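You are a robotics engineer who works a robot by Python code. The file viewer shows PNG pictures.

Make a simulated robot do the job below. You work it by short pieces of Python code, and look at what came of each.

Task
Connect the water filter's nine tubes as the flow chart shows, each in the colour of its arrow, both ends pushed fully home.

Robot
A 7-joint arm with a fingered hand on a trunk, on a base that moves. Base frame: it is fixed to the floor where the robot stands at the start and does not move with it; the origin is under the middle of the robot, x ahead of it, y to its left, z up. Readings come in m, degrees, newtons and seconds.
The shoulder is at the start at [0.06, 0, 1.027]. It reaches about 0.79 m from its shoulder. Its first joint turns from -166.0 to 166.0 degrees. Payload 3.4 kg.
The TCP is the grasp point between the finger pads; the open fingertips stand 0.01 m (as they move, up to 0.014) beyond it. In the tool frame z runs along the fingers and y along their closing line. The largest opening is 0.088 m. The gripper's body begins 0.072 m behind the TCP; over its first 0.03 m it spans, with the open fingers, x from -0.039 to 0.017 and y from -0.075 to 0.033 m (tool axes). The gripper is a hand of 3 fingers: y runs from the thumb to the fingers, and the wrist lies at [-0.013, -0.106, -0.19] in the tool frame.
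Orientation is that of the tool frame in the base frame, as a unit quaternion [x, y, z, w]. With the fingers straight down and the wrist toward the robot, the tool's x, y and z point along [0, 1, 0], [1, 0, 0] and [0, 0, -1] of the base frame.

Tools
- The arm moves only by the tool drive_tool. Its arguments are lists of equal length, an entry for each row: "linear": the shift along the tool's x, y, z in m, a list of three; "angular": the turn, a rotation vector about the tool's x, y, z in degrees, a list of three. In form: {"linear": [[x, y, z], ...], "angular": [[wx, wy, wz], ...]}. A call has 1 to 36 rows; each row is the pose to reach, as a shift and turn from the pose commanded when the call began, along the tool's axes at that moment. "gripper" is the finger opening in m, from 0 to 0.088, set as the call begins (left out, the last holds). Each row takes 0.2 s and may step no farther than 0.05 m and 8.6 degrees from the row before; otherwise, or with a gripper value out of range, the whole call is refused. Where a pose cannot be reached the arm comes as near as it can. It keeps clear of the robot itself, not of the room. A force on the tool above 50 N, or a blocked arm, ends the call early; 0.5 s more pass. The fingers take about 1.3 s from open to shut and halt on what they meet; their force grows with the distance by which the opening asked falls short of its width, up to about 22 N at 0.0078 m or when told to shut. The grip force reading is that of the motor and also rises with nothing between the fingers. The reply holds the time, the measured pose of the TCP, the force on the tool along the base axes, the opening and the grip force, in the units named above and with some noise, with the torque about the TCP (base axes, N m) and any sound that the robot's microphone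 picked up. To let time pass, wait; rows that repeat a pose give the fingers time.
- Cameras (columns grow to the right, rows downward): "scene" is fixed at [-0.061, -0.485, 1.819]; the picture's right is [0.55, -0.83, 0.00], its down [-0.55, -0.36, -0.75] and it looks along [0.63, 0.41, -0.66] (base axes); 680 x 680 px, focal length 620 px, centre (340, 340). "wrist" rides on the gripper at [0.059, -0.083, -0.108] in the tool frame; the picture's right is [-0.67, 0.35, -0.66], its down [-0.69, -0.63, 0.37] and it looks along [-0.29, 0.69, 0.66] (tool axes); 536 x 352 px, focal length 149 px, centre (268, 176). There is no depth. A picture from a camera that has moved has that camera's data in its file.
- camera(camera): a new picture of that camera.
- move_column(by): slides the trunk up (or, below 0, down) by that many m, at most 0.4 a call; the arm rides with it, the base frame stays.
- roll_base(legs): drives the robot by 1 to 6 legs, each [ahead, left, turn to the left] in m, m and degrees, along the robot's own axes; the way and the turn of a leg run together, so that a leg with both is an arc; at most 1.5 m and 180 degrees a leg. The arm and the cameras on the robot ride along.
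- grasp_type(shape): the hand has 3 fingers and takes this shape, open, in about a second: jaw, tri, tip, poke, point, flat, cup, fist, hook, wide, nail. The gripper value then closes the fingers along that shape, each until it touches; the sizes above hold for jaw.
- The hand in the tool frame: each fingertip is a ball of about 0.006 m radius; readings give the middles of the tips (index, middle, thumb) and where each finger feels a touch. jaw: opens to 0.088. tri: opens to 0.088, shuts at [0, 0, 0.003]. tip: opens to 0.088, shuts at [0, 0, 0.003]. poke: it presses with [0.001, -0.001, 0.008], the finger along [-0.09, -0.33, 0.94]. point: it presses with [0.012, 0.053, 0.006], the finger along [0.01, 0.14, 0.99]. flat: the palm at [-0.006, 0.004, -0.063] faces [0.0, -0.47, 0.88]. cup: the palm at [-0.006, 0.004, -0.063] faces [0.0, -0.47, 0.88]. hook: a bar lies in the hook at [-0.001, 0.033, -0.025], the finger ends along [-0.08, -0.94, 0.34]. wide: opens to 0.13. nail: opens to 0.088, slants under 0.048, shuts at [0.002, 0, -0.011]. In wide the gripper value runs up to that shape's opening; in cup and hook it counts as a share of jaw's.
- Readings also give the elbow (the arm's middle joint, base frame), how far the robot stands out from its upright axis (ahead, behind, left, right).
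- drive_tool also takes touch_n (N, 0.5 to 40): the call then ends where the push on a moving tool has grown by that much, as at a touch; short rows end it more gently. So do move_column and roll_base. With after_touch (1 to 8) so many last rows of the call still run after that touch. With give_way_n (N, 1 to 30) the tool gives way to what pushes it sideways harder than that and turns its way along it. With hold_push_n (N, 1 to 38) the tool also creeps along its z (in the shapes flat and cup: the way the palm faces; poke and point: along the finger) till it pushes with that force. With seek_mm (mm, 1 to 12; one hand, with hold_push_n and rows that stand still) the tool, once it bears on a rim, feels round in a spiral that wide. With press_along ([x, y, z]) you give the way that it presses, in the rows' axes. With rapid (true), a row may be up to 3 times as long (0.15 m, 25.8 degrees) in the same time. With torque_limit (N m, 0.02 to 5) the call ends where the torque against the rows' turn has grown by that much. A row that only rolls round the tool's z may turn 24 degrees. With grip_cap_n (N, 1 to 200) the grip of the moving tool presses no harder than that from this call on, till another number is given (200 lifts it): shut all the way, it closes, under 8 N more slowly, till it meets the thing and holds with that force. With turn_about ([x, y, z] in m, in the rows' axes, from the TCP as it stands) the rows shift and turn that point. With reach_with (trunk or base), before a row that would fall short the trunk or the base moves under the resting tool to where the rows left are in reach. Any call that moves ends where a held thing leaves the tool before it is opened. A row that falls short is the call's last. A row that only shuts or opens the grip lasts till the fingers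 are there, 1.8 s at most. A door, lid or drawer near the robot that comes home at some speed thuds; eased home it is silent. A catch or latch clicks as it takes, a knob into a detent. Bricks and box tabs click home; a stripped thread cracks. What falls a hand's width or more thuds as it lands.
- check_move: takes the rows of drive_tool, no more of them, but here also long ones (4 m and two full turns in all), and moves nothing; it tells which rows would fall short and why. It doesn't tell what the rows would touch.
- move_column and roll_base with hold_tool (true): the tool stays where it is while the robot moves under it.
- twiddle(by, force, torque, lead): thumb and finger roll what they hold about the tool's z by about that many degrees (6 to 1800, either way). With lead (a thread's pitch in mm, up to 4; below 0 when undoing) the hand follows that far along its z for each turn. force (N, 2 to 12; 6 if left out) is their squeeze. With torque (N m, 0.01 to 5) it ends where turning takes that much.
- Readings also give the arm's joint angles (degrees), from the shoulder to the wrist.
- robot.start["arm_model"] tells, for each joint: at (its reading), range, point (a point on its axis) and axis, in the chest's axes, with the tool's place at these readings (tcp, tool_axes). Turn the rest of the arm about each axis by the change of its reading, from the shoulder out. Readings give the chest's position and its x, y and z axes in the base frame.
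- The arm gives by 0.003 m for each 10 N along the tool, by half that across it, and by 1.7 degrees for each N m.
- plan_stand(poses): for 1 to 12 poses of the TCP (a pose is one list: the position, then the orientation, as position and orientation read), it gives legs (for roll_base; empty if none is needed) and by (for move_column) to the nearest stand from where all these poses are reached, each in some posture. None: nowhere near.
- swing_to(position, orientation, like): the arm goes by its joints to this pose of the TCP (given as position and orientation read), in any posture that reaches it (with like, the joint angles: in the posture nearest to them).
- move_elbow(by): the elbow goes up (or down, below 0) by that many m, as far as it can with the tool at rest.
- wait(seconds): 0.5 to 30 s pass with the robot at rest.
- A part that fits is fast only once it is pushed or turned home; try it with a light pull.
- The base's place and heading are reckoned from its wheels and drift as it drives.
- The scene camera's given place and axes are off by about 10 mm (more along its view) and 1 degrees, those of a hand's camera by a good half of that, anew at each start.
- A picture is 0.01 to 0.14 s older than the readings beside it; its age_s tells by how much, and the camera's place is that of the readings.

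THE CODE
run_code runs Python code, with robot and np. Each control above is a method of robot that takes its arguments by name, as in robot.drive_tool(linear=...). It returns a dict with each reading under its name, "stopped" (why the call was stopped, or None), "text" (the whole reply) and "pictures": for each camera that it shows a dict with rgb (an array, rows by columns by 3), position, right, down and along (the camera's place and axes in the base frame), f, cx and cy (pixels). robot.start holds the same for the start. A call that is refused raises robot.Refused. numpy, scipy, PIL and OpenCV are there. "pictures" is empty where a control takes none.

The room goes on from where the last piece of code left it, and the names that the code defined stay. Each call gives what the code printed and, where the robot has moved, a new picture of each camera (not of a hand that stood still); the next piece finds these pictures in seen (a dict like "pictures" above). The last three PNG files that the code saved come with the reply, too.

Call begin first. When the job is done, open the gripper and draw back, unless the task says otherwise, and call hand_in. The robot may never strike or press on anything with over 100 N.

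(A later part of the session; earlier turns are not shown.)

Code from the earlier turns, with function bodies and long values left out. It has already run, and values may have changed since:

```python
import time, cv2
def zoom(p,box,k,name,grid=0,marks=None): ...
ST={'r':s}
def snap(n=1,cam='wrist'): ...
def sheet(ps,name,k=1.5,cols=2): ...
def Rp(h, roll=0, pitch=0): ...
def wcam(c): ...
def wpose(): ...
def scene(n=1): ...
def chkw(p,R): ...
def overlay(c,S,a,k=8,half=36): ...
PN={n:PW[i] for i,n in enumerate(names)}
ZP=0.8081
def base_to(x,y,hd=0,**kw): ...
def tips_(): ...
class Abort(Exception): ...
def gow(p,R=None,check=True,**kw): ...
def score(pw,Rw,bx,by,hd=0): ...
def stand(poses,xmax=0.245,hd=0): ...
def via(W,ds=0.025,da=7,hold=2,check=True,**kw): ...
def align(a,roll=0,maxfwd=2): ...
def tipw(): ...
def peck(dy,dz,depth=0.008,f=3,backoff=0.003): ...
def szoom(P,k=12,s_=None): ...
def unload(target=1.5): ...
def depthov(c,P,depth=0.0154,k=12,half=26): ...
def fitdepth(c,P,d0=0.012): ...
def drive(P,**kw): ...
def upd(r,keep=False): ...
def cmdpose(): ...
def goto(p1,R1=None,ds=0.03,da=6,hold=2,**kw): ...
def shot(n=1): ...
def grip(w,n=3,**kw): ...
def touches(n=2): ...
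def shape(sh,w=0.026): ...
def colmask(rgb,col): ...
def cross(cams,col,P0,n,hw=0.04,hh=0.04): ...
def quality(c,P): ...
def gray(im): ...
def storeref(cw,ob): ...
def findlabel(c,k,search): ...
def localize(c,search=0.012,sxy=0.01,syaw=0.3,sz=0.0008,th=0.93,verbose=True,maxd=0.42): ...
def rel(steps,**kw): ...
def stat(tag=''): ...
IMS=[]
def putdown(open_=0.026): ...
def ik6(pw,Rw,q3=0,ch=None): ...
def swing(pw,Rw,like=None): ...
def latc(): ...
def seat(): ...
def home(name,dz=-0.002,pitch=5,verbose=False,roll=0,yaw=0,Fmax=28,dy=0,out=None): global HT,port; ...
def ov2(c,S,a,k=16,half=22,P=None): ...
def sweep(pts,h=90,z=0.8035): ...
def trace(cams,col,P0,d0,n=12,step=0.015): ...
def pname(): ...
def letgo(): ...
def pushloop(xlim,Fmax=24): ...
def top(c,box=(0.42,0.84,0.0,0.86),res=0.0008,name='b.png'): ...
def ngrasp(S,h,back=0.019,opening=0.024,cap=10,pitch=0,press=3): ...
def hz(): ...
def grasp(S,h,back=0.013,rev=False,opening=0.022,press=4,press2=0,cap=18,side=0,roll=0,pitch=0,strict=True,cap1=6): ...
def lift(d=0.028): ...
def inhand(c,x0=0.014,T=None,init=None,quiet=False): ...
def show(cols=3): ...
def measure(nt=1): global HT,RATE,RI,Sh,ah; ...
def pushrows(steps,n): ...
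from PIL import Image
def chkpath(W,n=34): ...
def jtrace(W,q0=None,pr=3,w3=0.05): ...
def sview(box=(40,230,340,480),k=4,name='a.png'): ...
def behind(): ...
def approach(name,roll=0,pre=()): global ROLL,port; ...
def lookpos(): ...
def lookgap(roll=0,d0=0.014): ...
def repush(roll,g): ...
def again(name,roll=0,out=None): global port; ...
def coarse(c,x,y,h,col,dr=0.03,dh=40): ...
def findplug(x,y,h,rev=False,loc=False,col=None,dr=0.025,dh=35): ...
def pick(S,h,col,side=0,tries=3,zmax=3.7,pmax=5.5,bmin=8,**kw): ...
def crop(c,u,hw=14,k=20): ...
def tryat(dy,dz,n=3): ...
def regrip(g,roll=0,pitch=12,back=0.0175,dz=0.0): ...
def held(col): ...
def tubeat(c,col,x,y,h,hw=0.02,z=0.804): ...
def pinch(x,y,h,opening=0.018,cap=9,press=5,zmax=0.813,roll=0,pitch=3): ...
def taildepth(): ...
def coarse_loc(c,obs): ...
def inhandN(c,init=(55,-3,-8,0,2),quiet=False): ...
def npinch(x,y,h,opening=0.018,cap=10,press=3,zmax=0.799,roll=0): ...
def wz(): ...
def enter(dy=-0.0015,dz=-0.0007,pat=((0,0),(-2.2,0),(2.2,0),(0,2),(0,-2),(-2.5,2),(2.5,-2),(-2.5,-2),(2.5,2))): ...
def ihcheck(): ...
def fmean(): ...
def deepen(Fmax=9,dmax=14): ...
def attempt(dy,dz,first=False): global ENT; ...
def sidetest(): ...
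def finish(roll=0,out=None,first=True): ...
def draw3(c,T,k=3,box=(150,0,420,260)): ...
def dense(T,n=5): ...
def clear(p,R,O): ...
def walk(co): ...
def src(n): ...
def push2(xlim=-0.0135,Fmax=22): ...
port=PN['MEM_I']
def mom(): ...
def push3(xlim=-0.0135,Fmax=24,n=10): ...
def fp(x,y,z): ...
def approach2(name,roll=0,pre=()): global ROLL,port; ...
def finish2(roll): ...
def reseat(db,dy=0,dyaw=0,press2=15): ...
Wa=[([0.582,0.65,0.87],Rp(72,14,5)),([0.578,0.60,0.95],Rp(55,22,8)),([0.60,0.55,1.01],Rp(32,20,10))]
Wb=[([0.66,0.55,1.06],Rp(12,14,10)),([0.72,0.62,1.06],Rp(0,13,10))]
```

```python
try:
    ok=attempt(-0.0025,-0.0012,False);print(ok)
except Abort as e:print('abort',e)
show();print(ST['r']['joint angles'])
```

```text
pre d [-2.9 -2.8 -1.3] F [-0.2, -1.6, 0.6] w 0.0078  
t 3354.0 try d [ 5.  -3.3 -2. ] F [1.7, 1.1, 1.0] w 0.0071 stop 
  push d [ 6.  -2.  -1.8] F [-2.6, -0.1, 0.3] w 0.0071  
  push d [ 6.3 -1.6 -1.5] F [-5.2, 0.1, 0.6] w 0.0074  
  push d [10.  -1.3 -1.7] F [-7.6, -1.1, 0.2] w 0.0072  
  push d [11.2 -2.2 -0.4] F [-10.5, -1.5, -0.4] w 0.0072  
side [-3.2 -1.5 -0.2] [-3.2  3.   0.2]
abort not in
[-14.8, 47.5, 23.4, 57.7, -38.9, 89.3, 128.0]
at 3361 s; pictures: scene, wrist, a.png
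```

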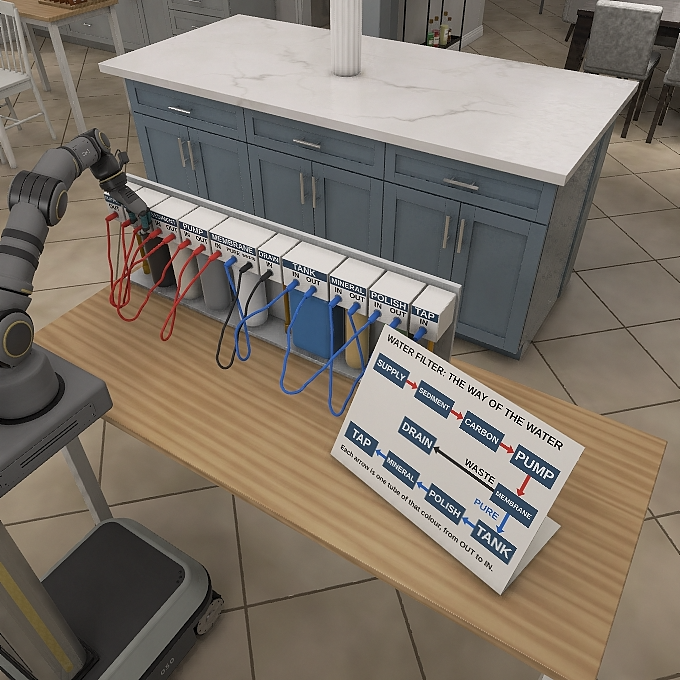

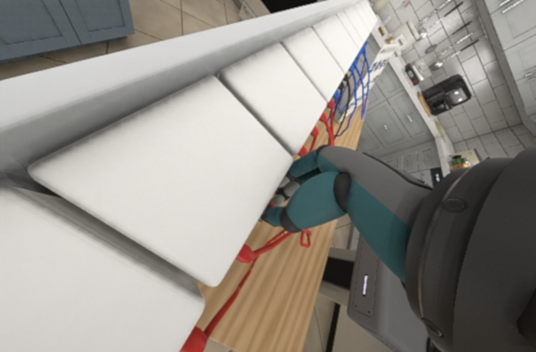

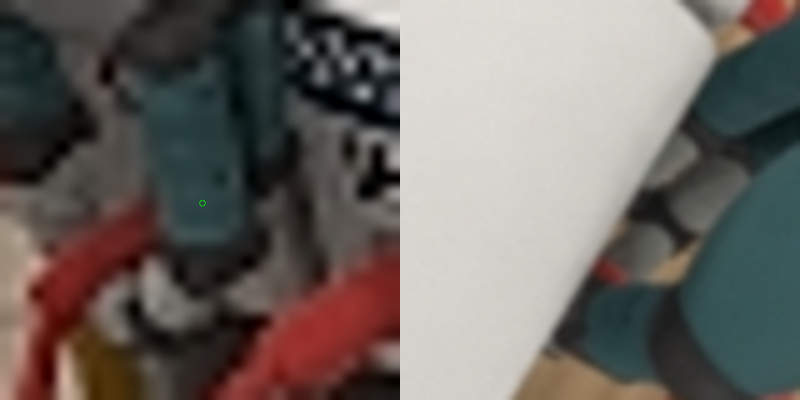

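```python
try:finish2(13)
except Abort as e:print('abort',e)
show();sview((60,170,280,370),5,'b.png');print(ST['r']['joint angles'])
```

```text
regrip 0.009 [-0.3, -0.1, 0.4] [[5.8, 8.5, 3.2], [-7.9, 6.5, 2.6], [0.1, -5.4, 1.9]]
[-24.6  -0.6   2.5] [-4.2 -0.9  0.6] [ 0.02  0.   -0.04] [ 0.02  0.01 -0.01] az -0.0 0.0091 
[-23.8  -2.2   2. ] [-9.4 -3.3  0.2] [ 0.03  0.05 -0.09] [ 0.04  0.04 -0.02] az -0.5 0.0078 
[-22.5  -0.4   2.3] [-11.6  -4.5  -0.3] [-0.02  0.07 -0.14] [-0.01  0.04 -0.02] az -1.2 0.0077 
[-18.7  -1.2   2.3] [-11.4  -3.6   0.1] [-0.02  0.05 -0.08] [-0.02  0.03 -0.01] az -1.8 0.0078 
[-18.2  -1.4   2.4] [-9.6 -2.4  0.2] [-0.04  0.   -0.05] [-0.03 -0.02 -0.01] az -1.1 0.0086 snap
[-18.7  -1.5   2.2] [-13.6  -5.2   0. ] [-0.01  0.09 -0.14] [ 0.01  0.06 -0.04] az -0.7 0.0075 
[-14.8  -1.6   2.4] [-15.5  -5.8  -0.4] [-0.08  0.01 -0.06] [-0.06 -0.03  0.03] az -1.8 0.0078 
gap mm 0.8  (dy -1.3 dz 0.0)
CAR_O ('snap', 0.8)
[-15.8, 18.0, 23.6, 91.6, -35.9, 78.7, 141.1]
at 3379 s; pictures: scene, wrist, a.png, b.png
```

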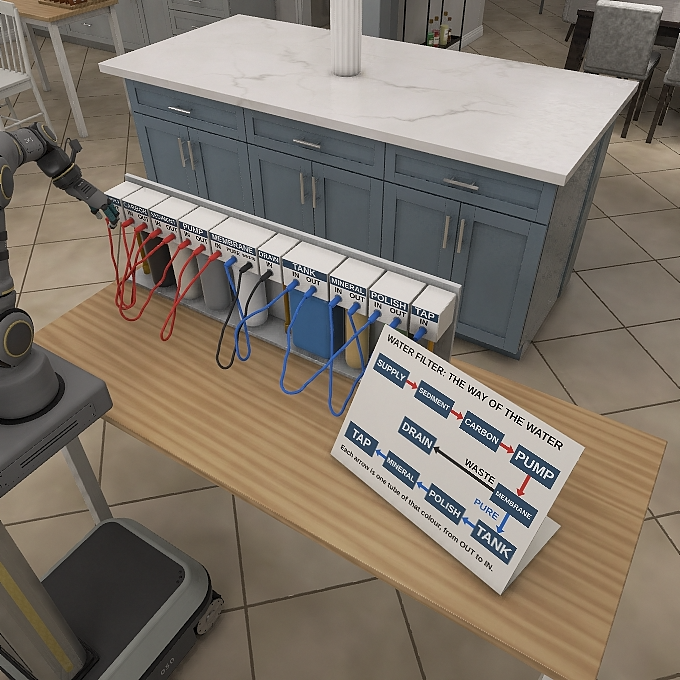

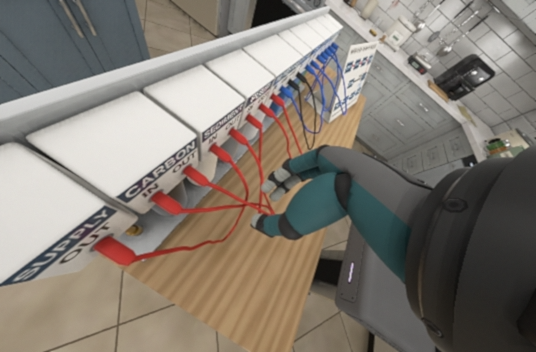

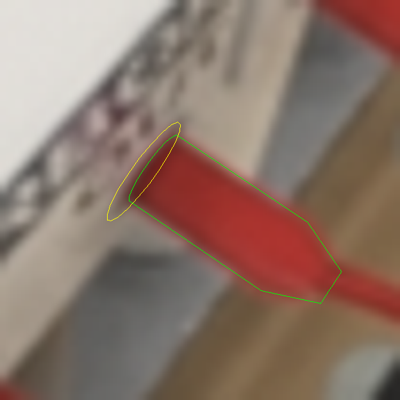

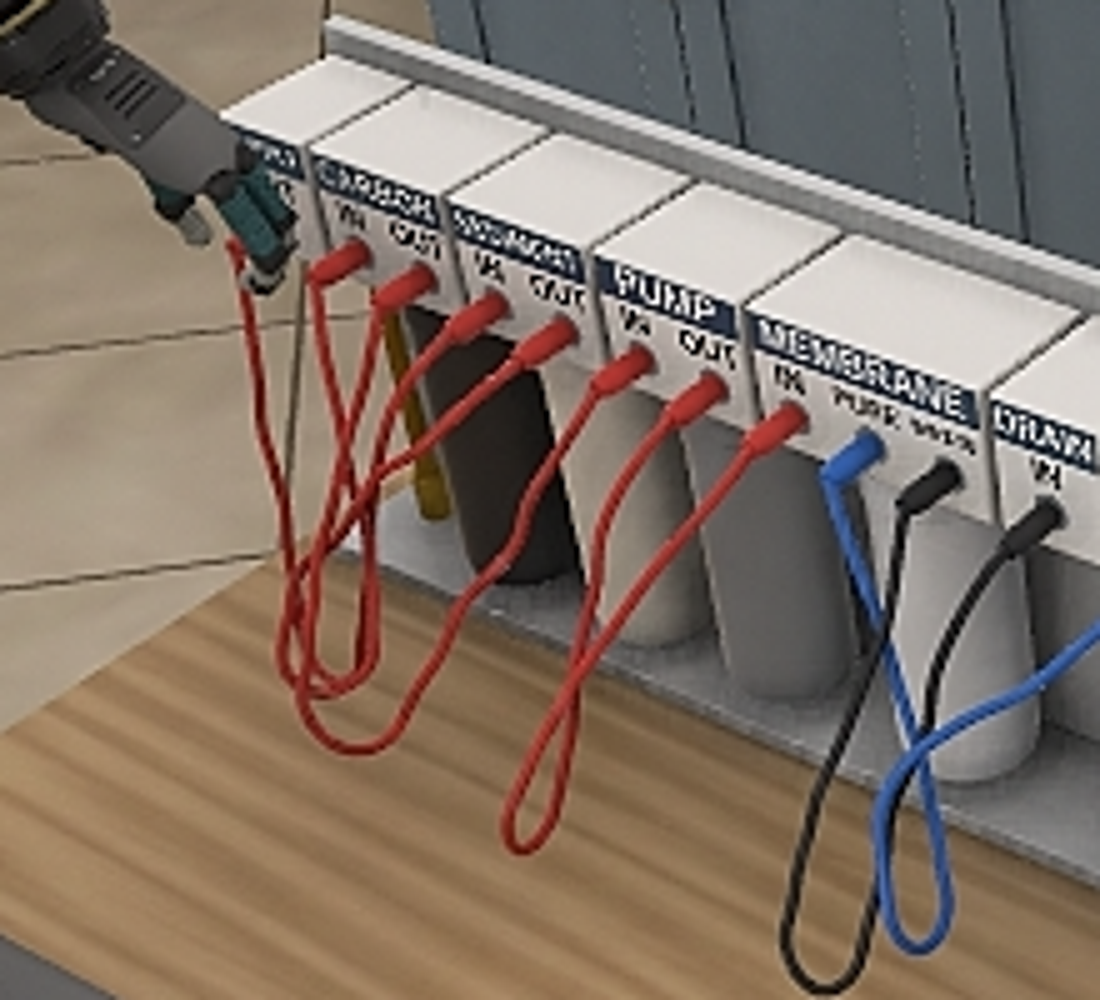

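```python
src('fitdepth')
GAP={};VI={}
def verify(nms,roll):
    global port
    for n in nms:
        port=PN[n];P=lookpos()+[0,0,0.004];R=Rp(0,roll,22)
        gow(P,R,gripper=0.025)
        g,im=fitdepth(wcam(snap(2)),port,0.0145);GAP[n]=round(float(g)*1000,1)
        im=np.array(Image.fromarray(overlay(*im) if isinstance(im,tuple) else im).resize((300,300)));cv2.putText(im,'%s %.1f'%(n,GAP[n]),(5,290),0,0.8,(255,255,0),2);VI[n]=im
gow([0.725,0.62,1.06],Rp(0,13,10));localize(shot(2))
print(chkw(PN['SUP_O']+[-0.047,0,0.044],Rp(0,25,22))[:80])
verify(['CAR_I'],18);verify(['SUP_O'],25);verify(['CAR_O','SED_I','SED_O','PUM_I','PUM_O','MEM_I','PURE','WASTE','DRAIN'],10)
sheet([VI[n] for n in ['SUP_O','CAR_I','CAR_O','SED_I','SED_O','PUM_I','PUM_O','MEM_I','PURE','WASTE','DRAIN']]+[np.zeros((300,300,3),np.uint8)],'a.png',1,4);print(GAP)
```

```text
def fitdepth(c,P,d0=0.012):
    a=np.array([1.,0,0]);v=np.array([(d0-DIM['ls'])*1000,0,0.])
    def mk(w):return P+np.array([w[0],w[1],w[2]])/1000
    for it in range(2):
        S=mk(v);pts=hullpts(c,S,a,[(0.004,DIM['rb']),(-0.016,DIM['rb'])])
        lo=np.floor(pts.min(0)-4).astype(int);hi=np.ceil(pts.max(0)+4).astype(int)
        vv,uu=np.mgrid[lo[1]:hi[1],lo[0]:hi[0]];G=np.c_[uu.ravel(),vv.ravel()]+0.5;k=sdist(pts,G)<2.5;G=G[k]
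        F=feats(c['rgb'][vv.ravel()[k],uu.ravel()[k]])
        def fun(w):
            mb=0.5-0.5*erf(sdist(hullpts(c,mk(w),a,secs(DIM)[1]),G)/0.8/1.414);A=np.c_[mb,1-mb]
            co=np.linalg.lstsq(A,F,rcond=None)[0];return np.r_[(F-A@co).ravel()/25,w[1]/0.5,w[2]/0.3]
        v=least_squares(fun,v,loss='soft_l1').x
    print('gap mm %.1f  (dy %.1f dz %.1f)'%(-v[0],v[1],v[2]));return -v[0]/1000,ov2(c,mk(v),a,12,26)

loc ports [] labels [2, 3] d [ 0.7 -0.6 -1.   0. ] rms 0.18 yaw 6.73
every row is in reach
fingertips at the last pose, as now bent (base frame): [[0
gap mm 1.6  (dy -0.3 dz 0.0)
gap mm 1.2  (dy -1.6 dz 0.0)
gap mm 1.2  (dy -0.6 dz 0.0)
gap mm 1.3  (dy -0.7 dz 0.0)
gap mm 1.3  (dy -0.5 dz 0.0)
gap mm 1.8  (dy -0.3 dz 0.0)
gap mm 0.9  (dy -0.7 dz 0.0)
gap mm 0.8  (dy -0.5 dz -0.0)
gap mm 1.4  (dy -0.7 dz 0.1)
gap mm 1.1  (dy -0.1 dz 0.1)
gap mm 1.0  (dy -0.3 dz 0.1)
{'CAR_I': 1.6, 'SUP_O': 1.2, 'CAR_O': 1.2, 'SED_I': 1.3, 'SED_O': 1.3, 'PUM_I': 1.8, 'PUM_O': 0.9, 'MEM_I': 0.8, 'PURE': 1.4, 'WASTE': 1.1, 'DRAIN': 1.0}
at 3393 s; pictures: scene, wrist, a.png
```

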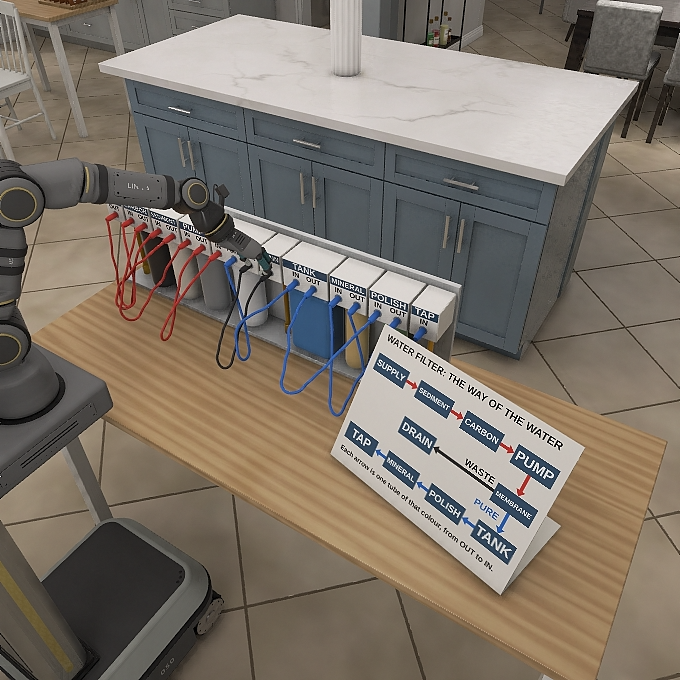

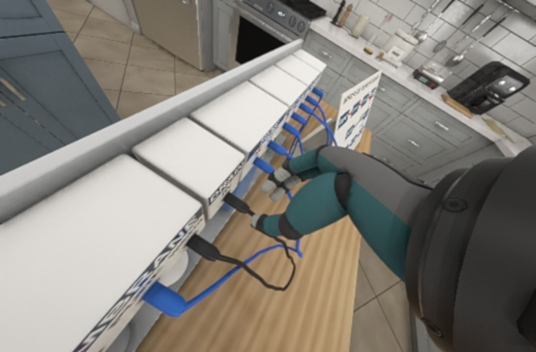

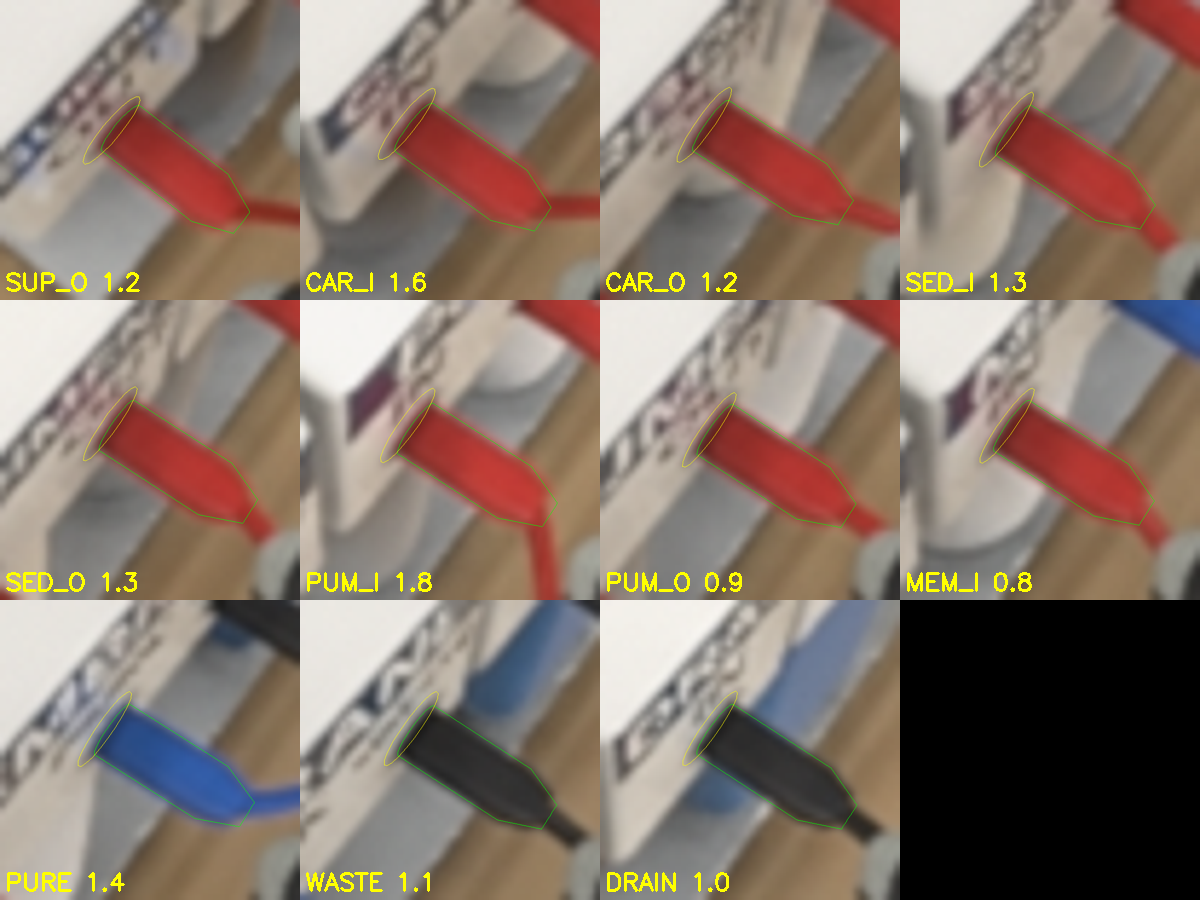

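```python
via([([0.72,0.33,1.10],Rp(5,10,15)),([0.68,0.52,1.12],Rp(15,12,12))])
base_to(0.235,0.06);print(wpose()[0],ST['r']['joint angles'])
via([([0.69,0.12,1.06],Rp(22,12,10))]);localize(shot(2),search=0.018,sxy=0.02,syaw=0.5)
via([([0.725,0.12,1.06],Rp(0,10,10))]);localize(shot(2))
verify(['TNK_I','TNK_O','MIN_I','MIN_O'],10);verify(['POL_I'],5)
# the two behind the chart: measure from higher up, well above its top edge
for n,P in (('POL_O',[0.785,-0.02,1.085]),('TAP',[0.787,-0.07,1.10])):
    port=PN[n];gow([P[0],wpose()[0][1],P[2]],Rp(0,5,18));gow(P,Rp(0,5,18))
    g,im=fitdepth(wcam(snap(2)),port,0.0145);GAP[n]=round(float(g)*1000,1)
    im=np.array(Image.fromarray(overlay(*im) if isinstance(im,tuple) else im).resize((300,300)));cv2.putText(im,'%s %.1f'%(n,GAP[n]),(5,290),0,0.8,(255,255,0),2);VI[n]=im
sheet([VI[n] for n in ['TNK_I','TNK_O','MIN_I','MIN_O','POL_I','POL_O','TAP']]+[np.zeros((300,300,3),np.uint8)],'a.png',1,4);print(GAP)
```

```text
base [ 0.234  0.068 -0.334] None
[0.6611 0.0982 1.1168] [7.5, -7.8, 21.1, 114.6, -25.0, 62.8, 100.8]
loc ports [] labels [11, 12, 13] d [-1.2  5.6  1.   0.2] rms 0.42 yaw 6.94
loc ports [] labels [11, 12, 13] d [ 0.1 -0.6 -0.7 -0.1] rms 0.19 yaw 6.89
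gap mm 0.8  (dy 0.5 dz -0.0)
gap mm 1.6  (dy -0.1 dz 0.0)
gap mm 0.8  (dy 0.4 dz -0.0)
gap mm 0.3  (dy -0.1 dz 0.0)
gap mm 0.8  (dy 1.4 dz -0.1)
gap mm 0.2  (dy 0.7 dz -0.1)
gap mm -0.5  (dy -2.4 dz 0.1)
{'CAR_I': 1.6, 'SUP_O': 1.2, 'CAR_O': 1.2, 'SED_I': 1.3, 'SED_O': 1.3, 'PUM_I': 1.8, 'PUM_O': 0.9, 'MEM_I': 0.8, 'PURE': 1.4, 'WASTE': 1.1, 'DRAIN': 1.0, 'TNK_I': 0.8, 'TNK_O': 1.6, 'MIN_I': 0.8, 'MIN_O': 0.3, 'POL_I': 0.8, 'POL_O': 0.2, 'TAP': -0.5}
at 3413 s; pictures: scene, wrist, a.png
```

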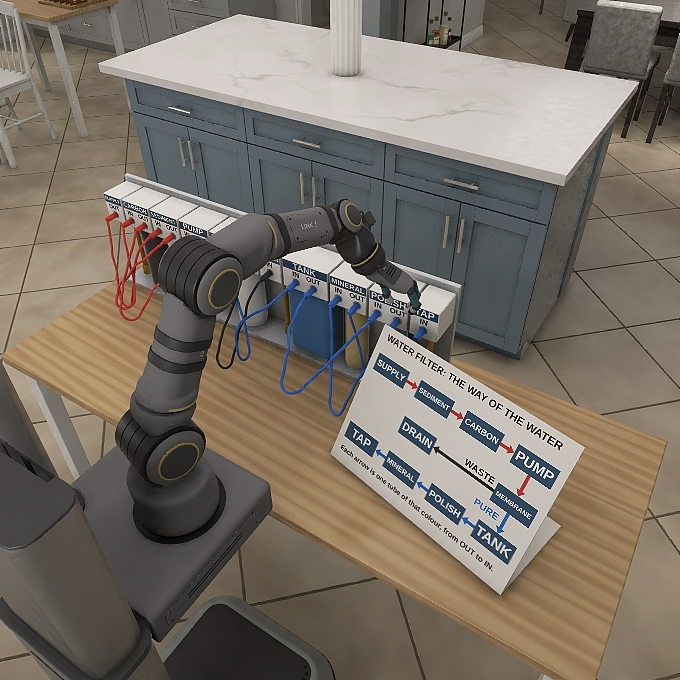

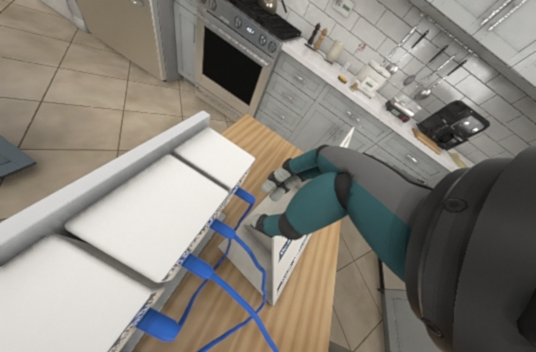

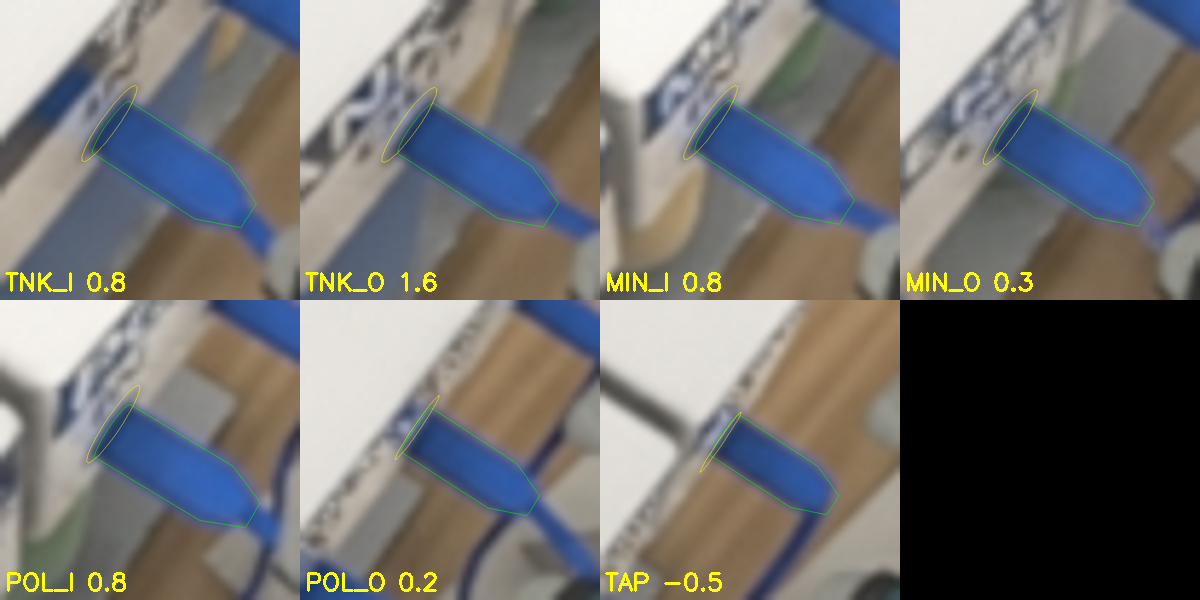

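```python
via([([0.78,-0.05,1.15],Rp(0,5,15)),([0.70,0.10,1.15],Rp(15,10,12)),([0.64,0.16,1.14],Rp(35,12,10))])
shape('jaw',0.08)
base_to(0.02,0.20)
upd(robot.wait(seconds=3));print(wpose()[0],ST['r']['width'],ST['r']['wrist_force'],ST['r'].get('heard'))
s=scene(3);s0=robot.start['pictures']['scene']['rgb']
box=(80,160,620,620)
A=np.array(Image.fromarray(s0).crop(box).resize((810,690)));B=np.array(Image.fromarray(s['rgb'].astype(np.uint8)).crop(box).resize((810,690)))
Image.fromarray(np.hstack([A,B])).save('a.png')
zoom(s,(320,310,600,600),4,'b.png')
# shift of chart and filter between start and now
g0=cv2.cvtColor(s0,cv2.COLOR_RGB2GRAY).astype(np.float32);g1=cv2.cvtColor(s['rgb'].astype(np.uint8),cv2.COLOR_RGB2GRAY).astype(np.float32)
for nm,(x0,y0,x1,y1) in {'chart top':(400,350,540,450),'chart bottom':(420,490,520,560),'filter left':(108,180,200,232),'filter right':(370,275,455,315)}.items():
    print(nm,np.round(cv2.phaseCorrelate(g0[y0:y1,x0:x1],g1[y0:y1,x0:x1])[0],2))
```

```text
base [0.023 0.197 0.011] None
[0.4254 0.2965 1.1407] 0.0807 [-0.4, 0.0, 1.3] None
chart top [0.03 0.02]
chart bottom [ 0.02 -0.03]
filter left [-0.11 -0.01]
filter right [ 0.03 -0.01]
at 3423 s; pictures: scene, wrist, a.png, b.png
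```

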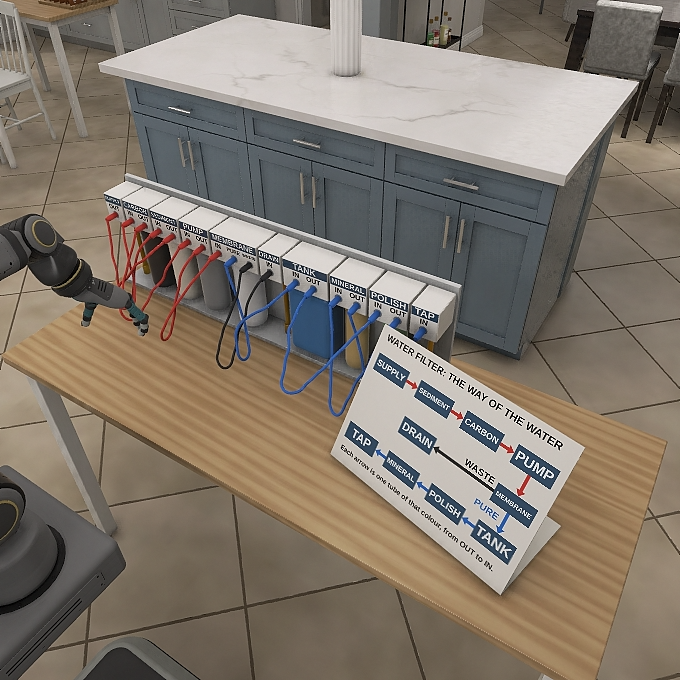

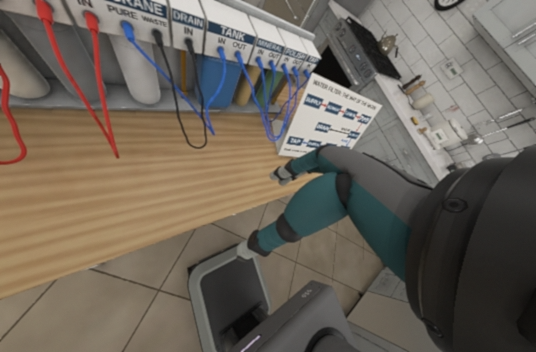

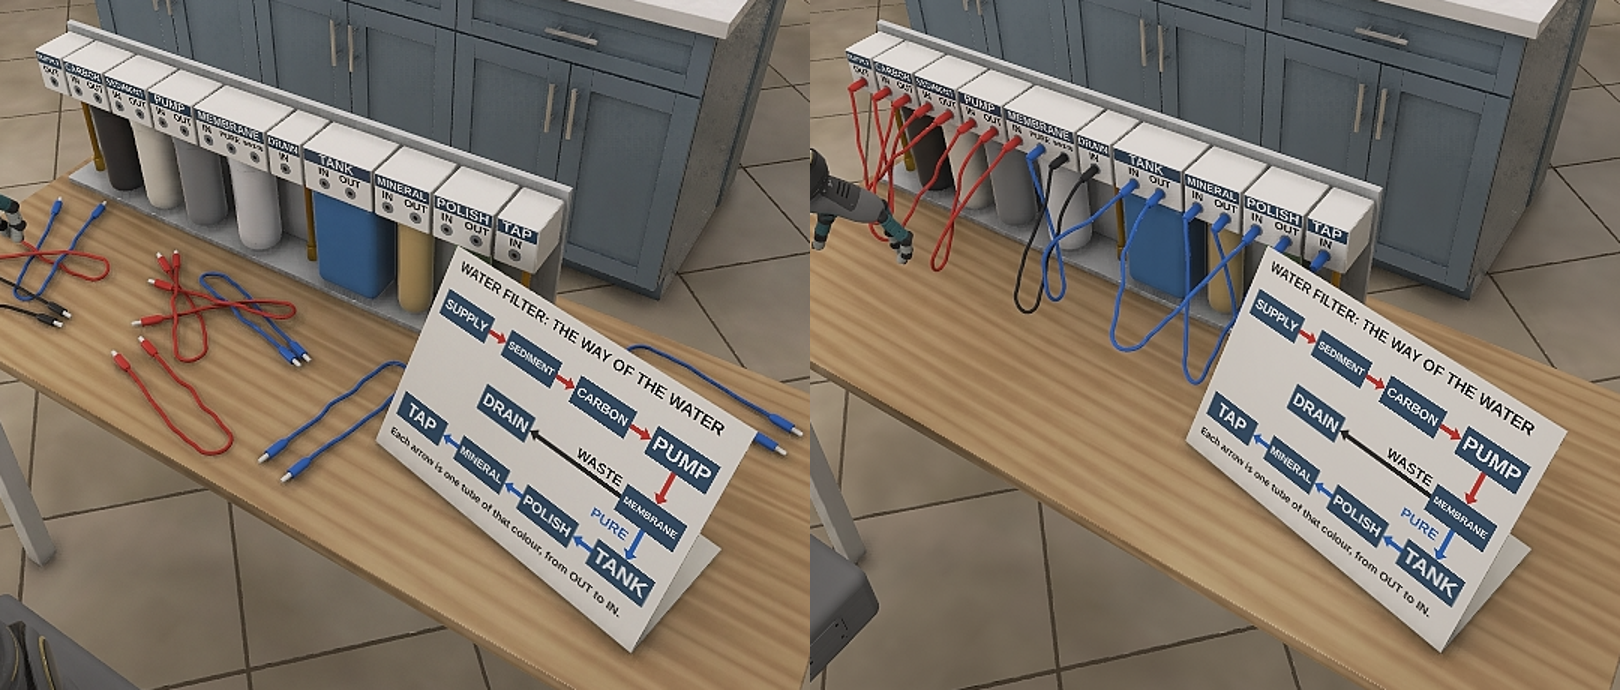

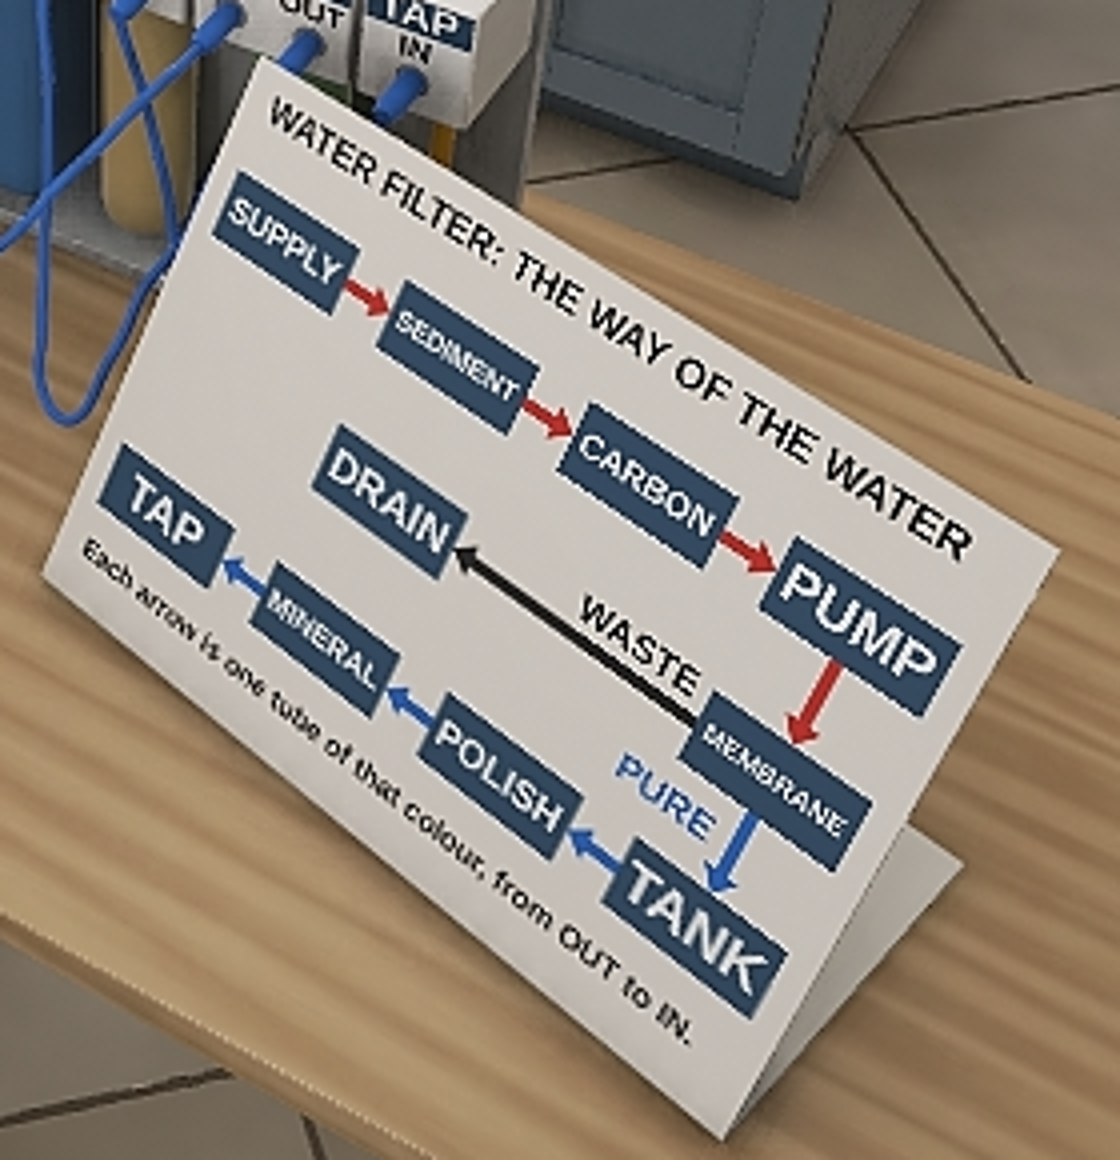

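Request:
hand_in()

```text
Handed in.
```

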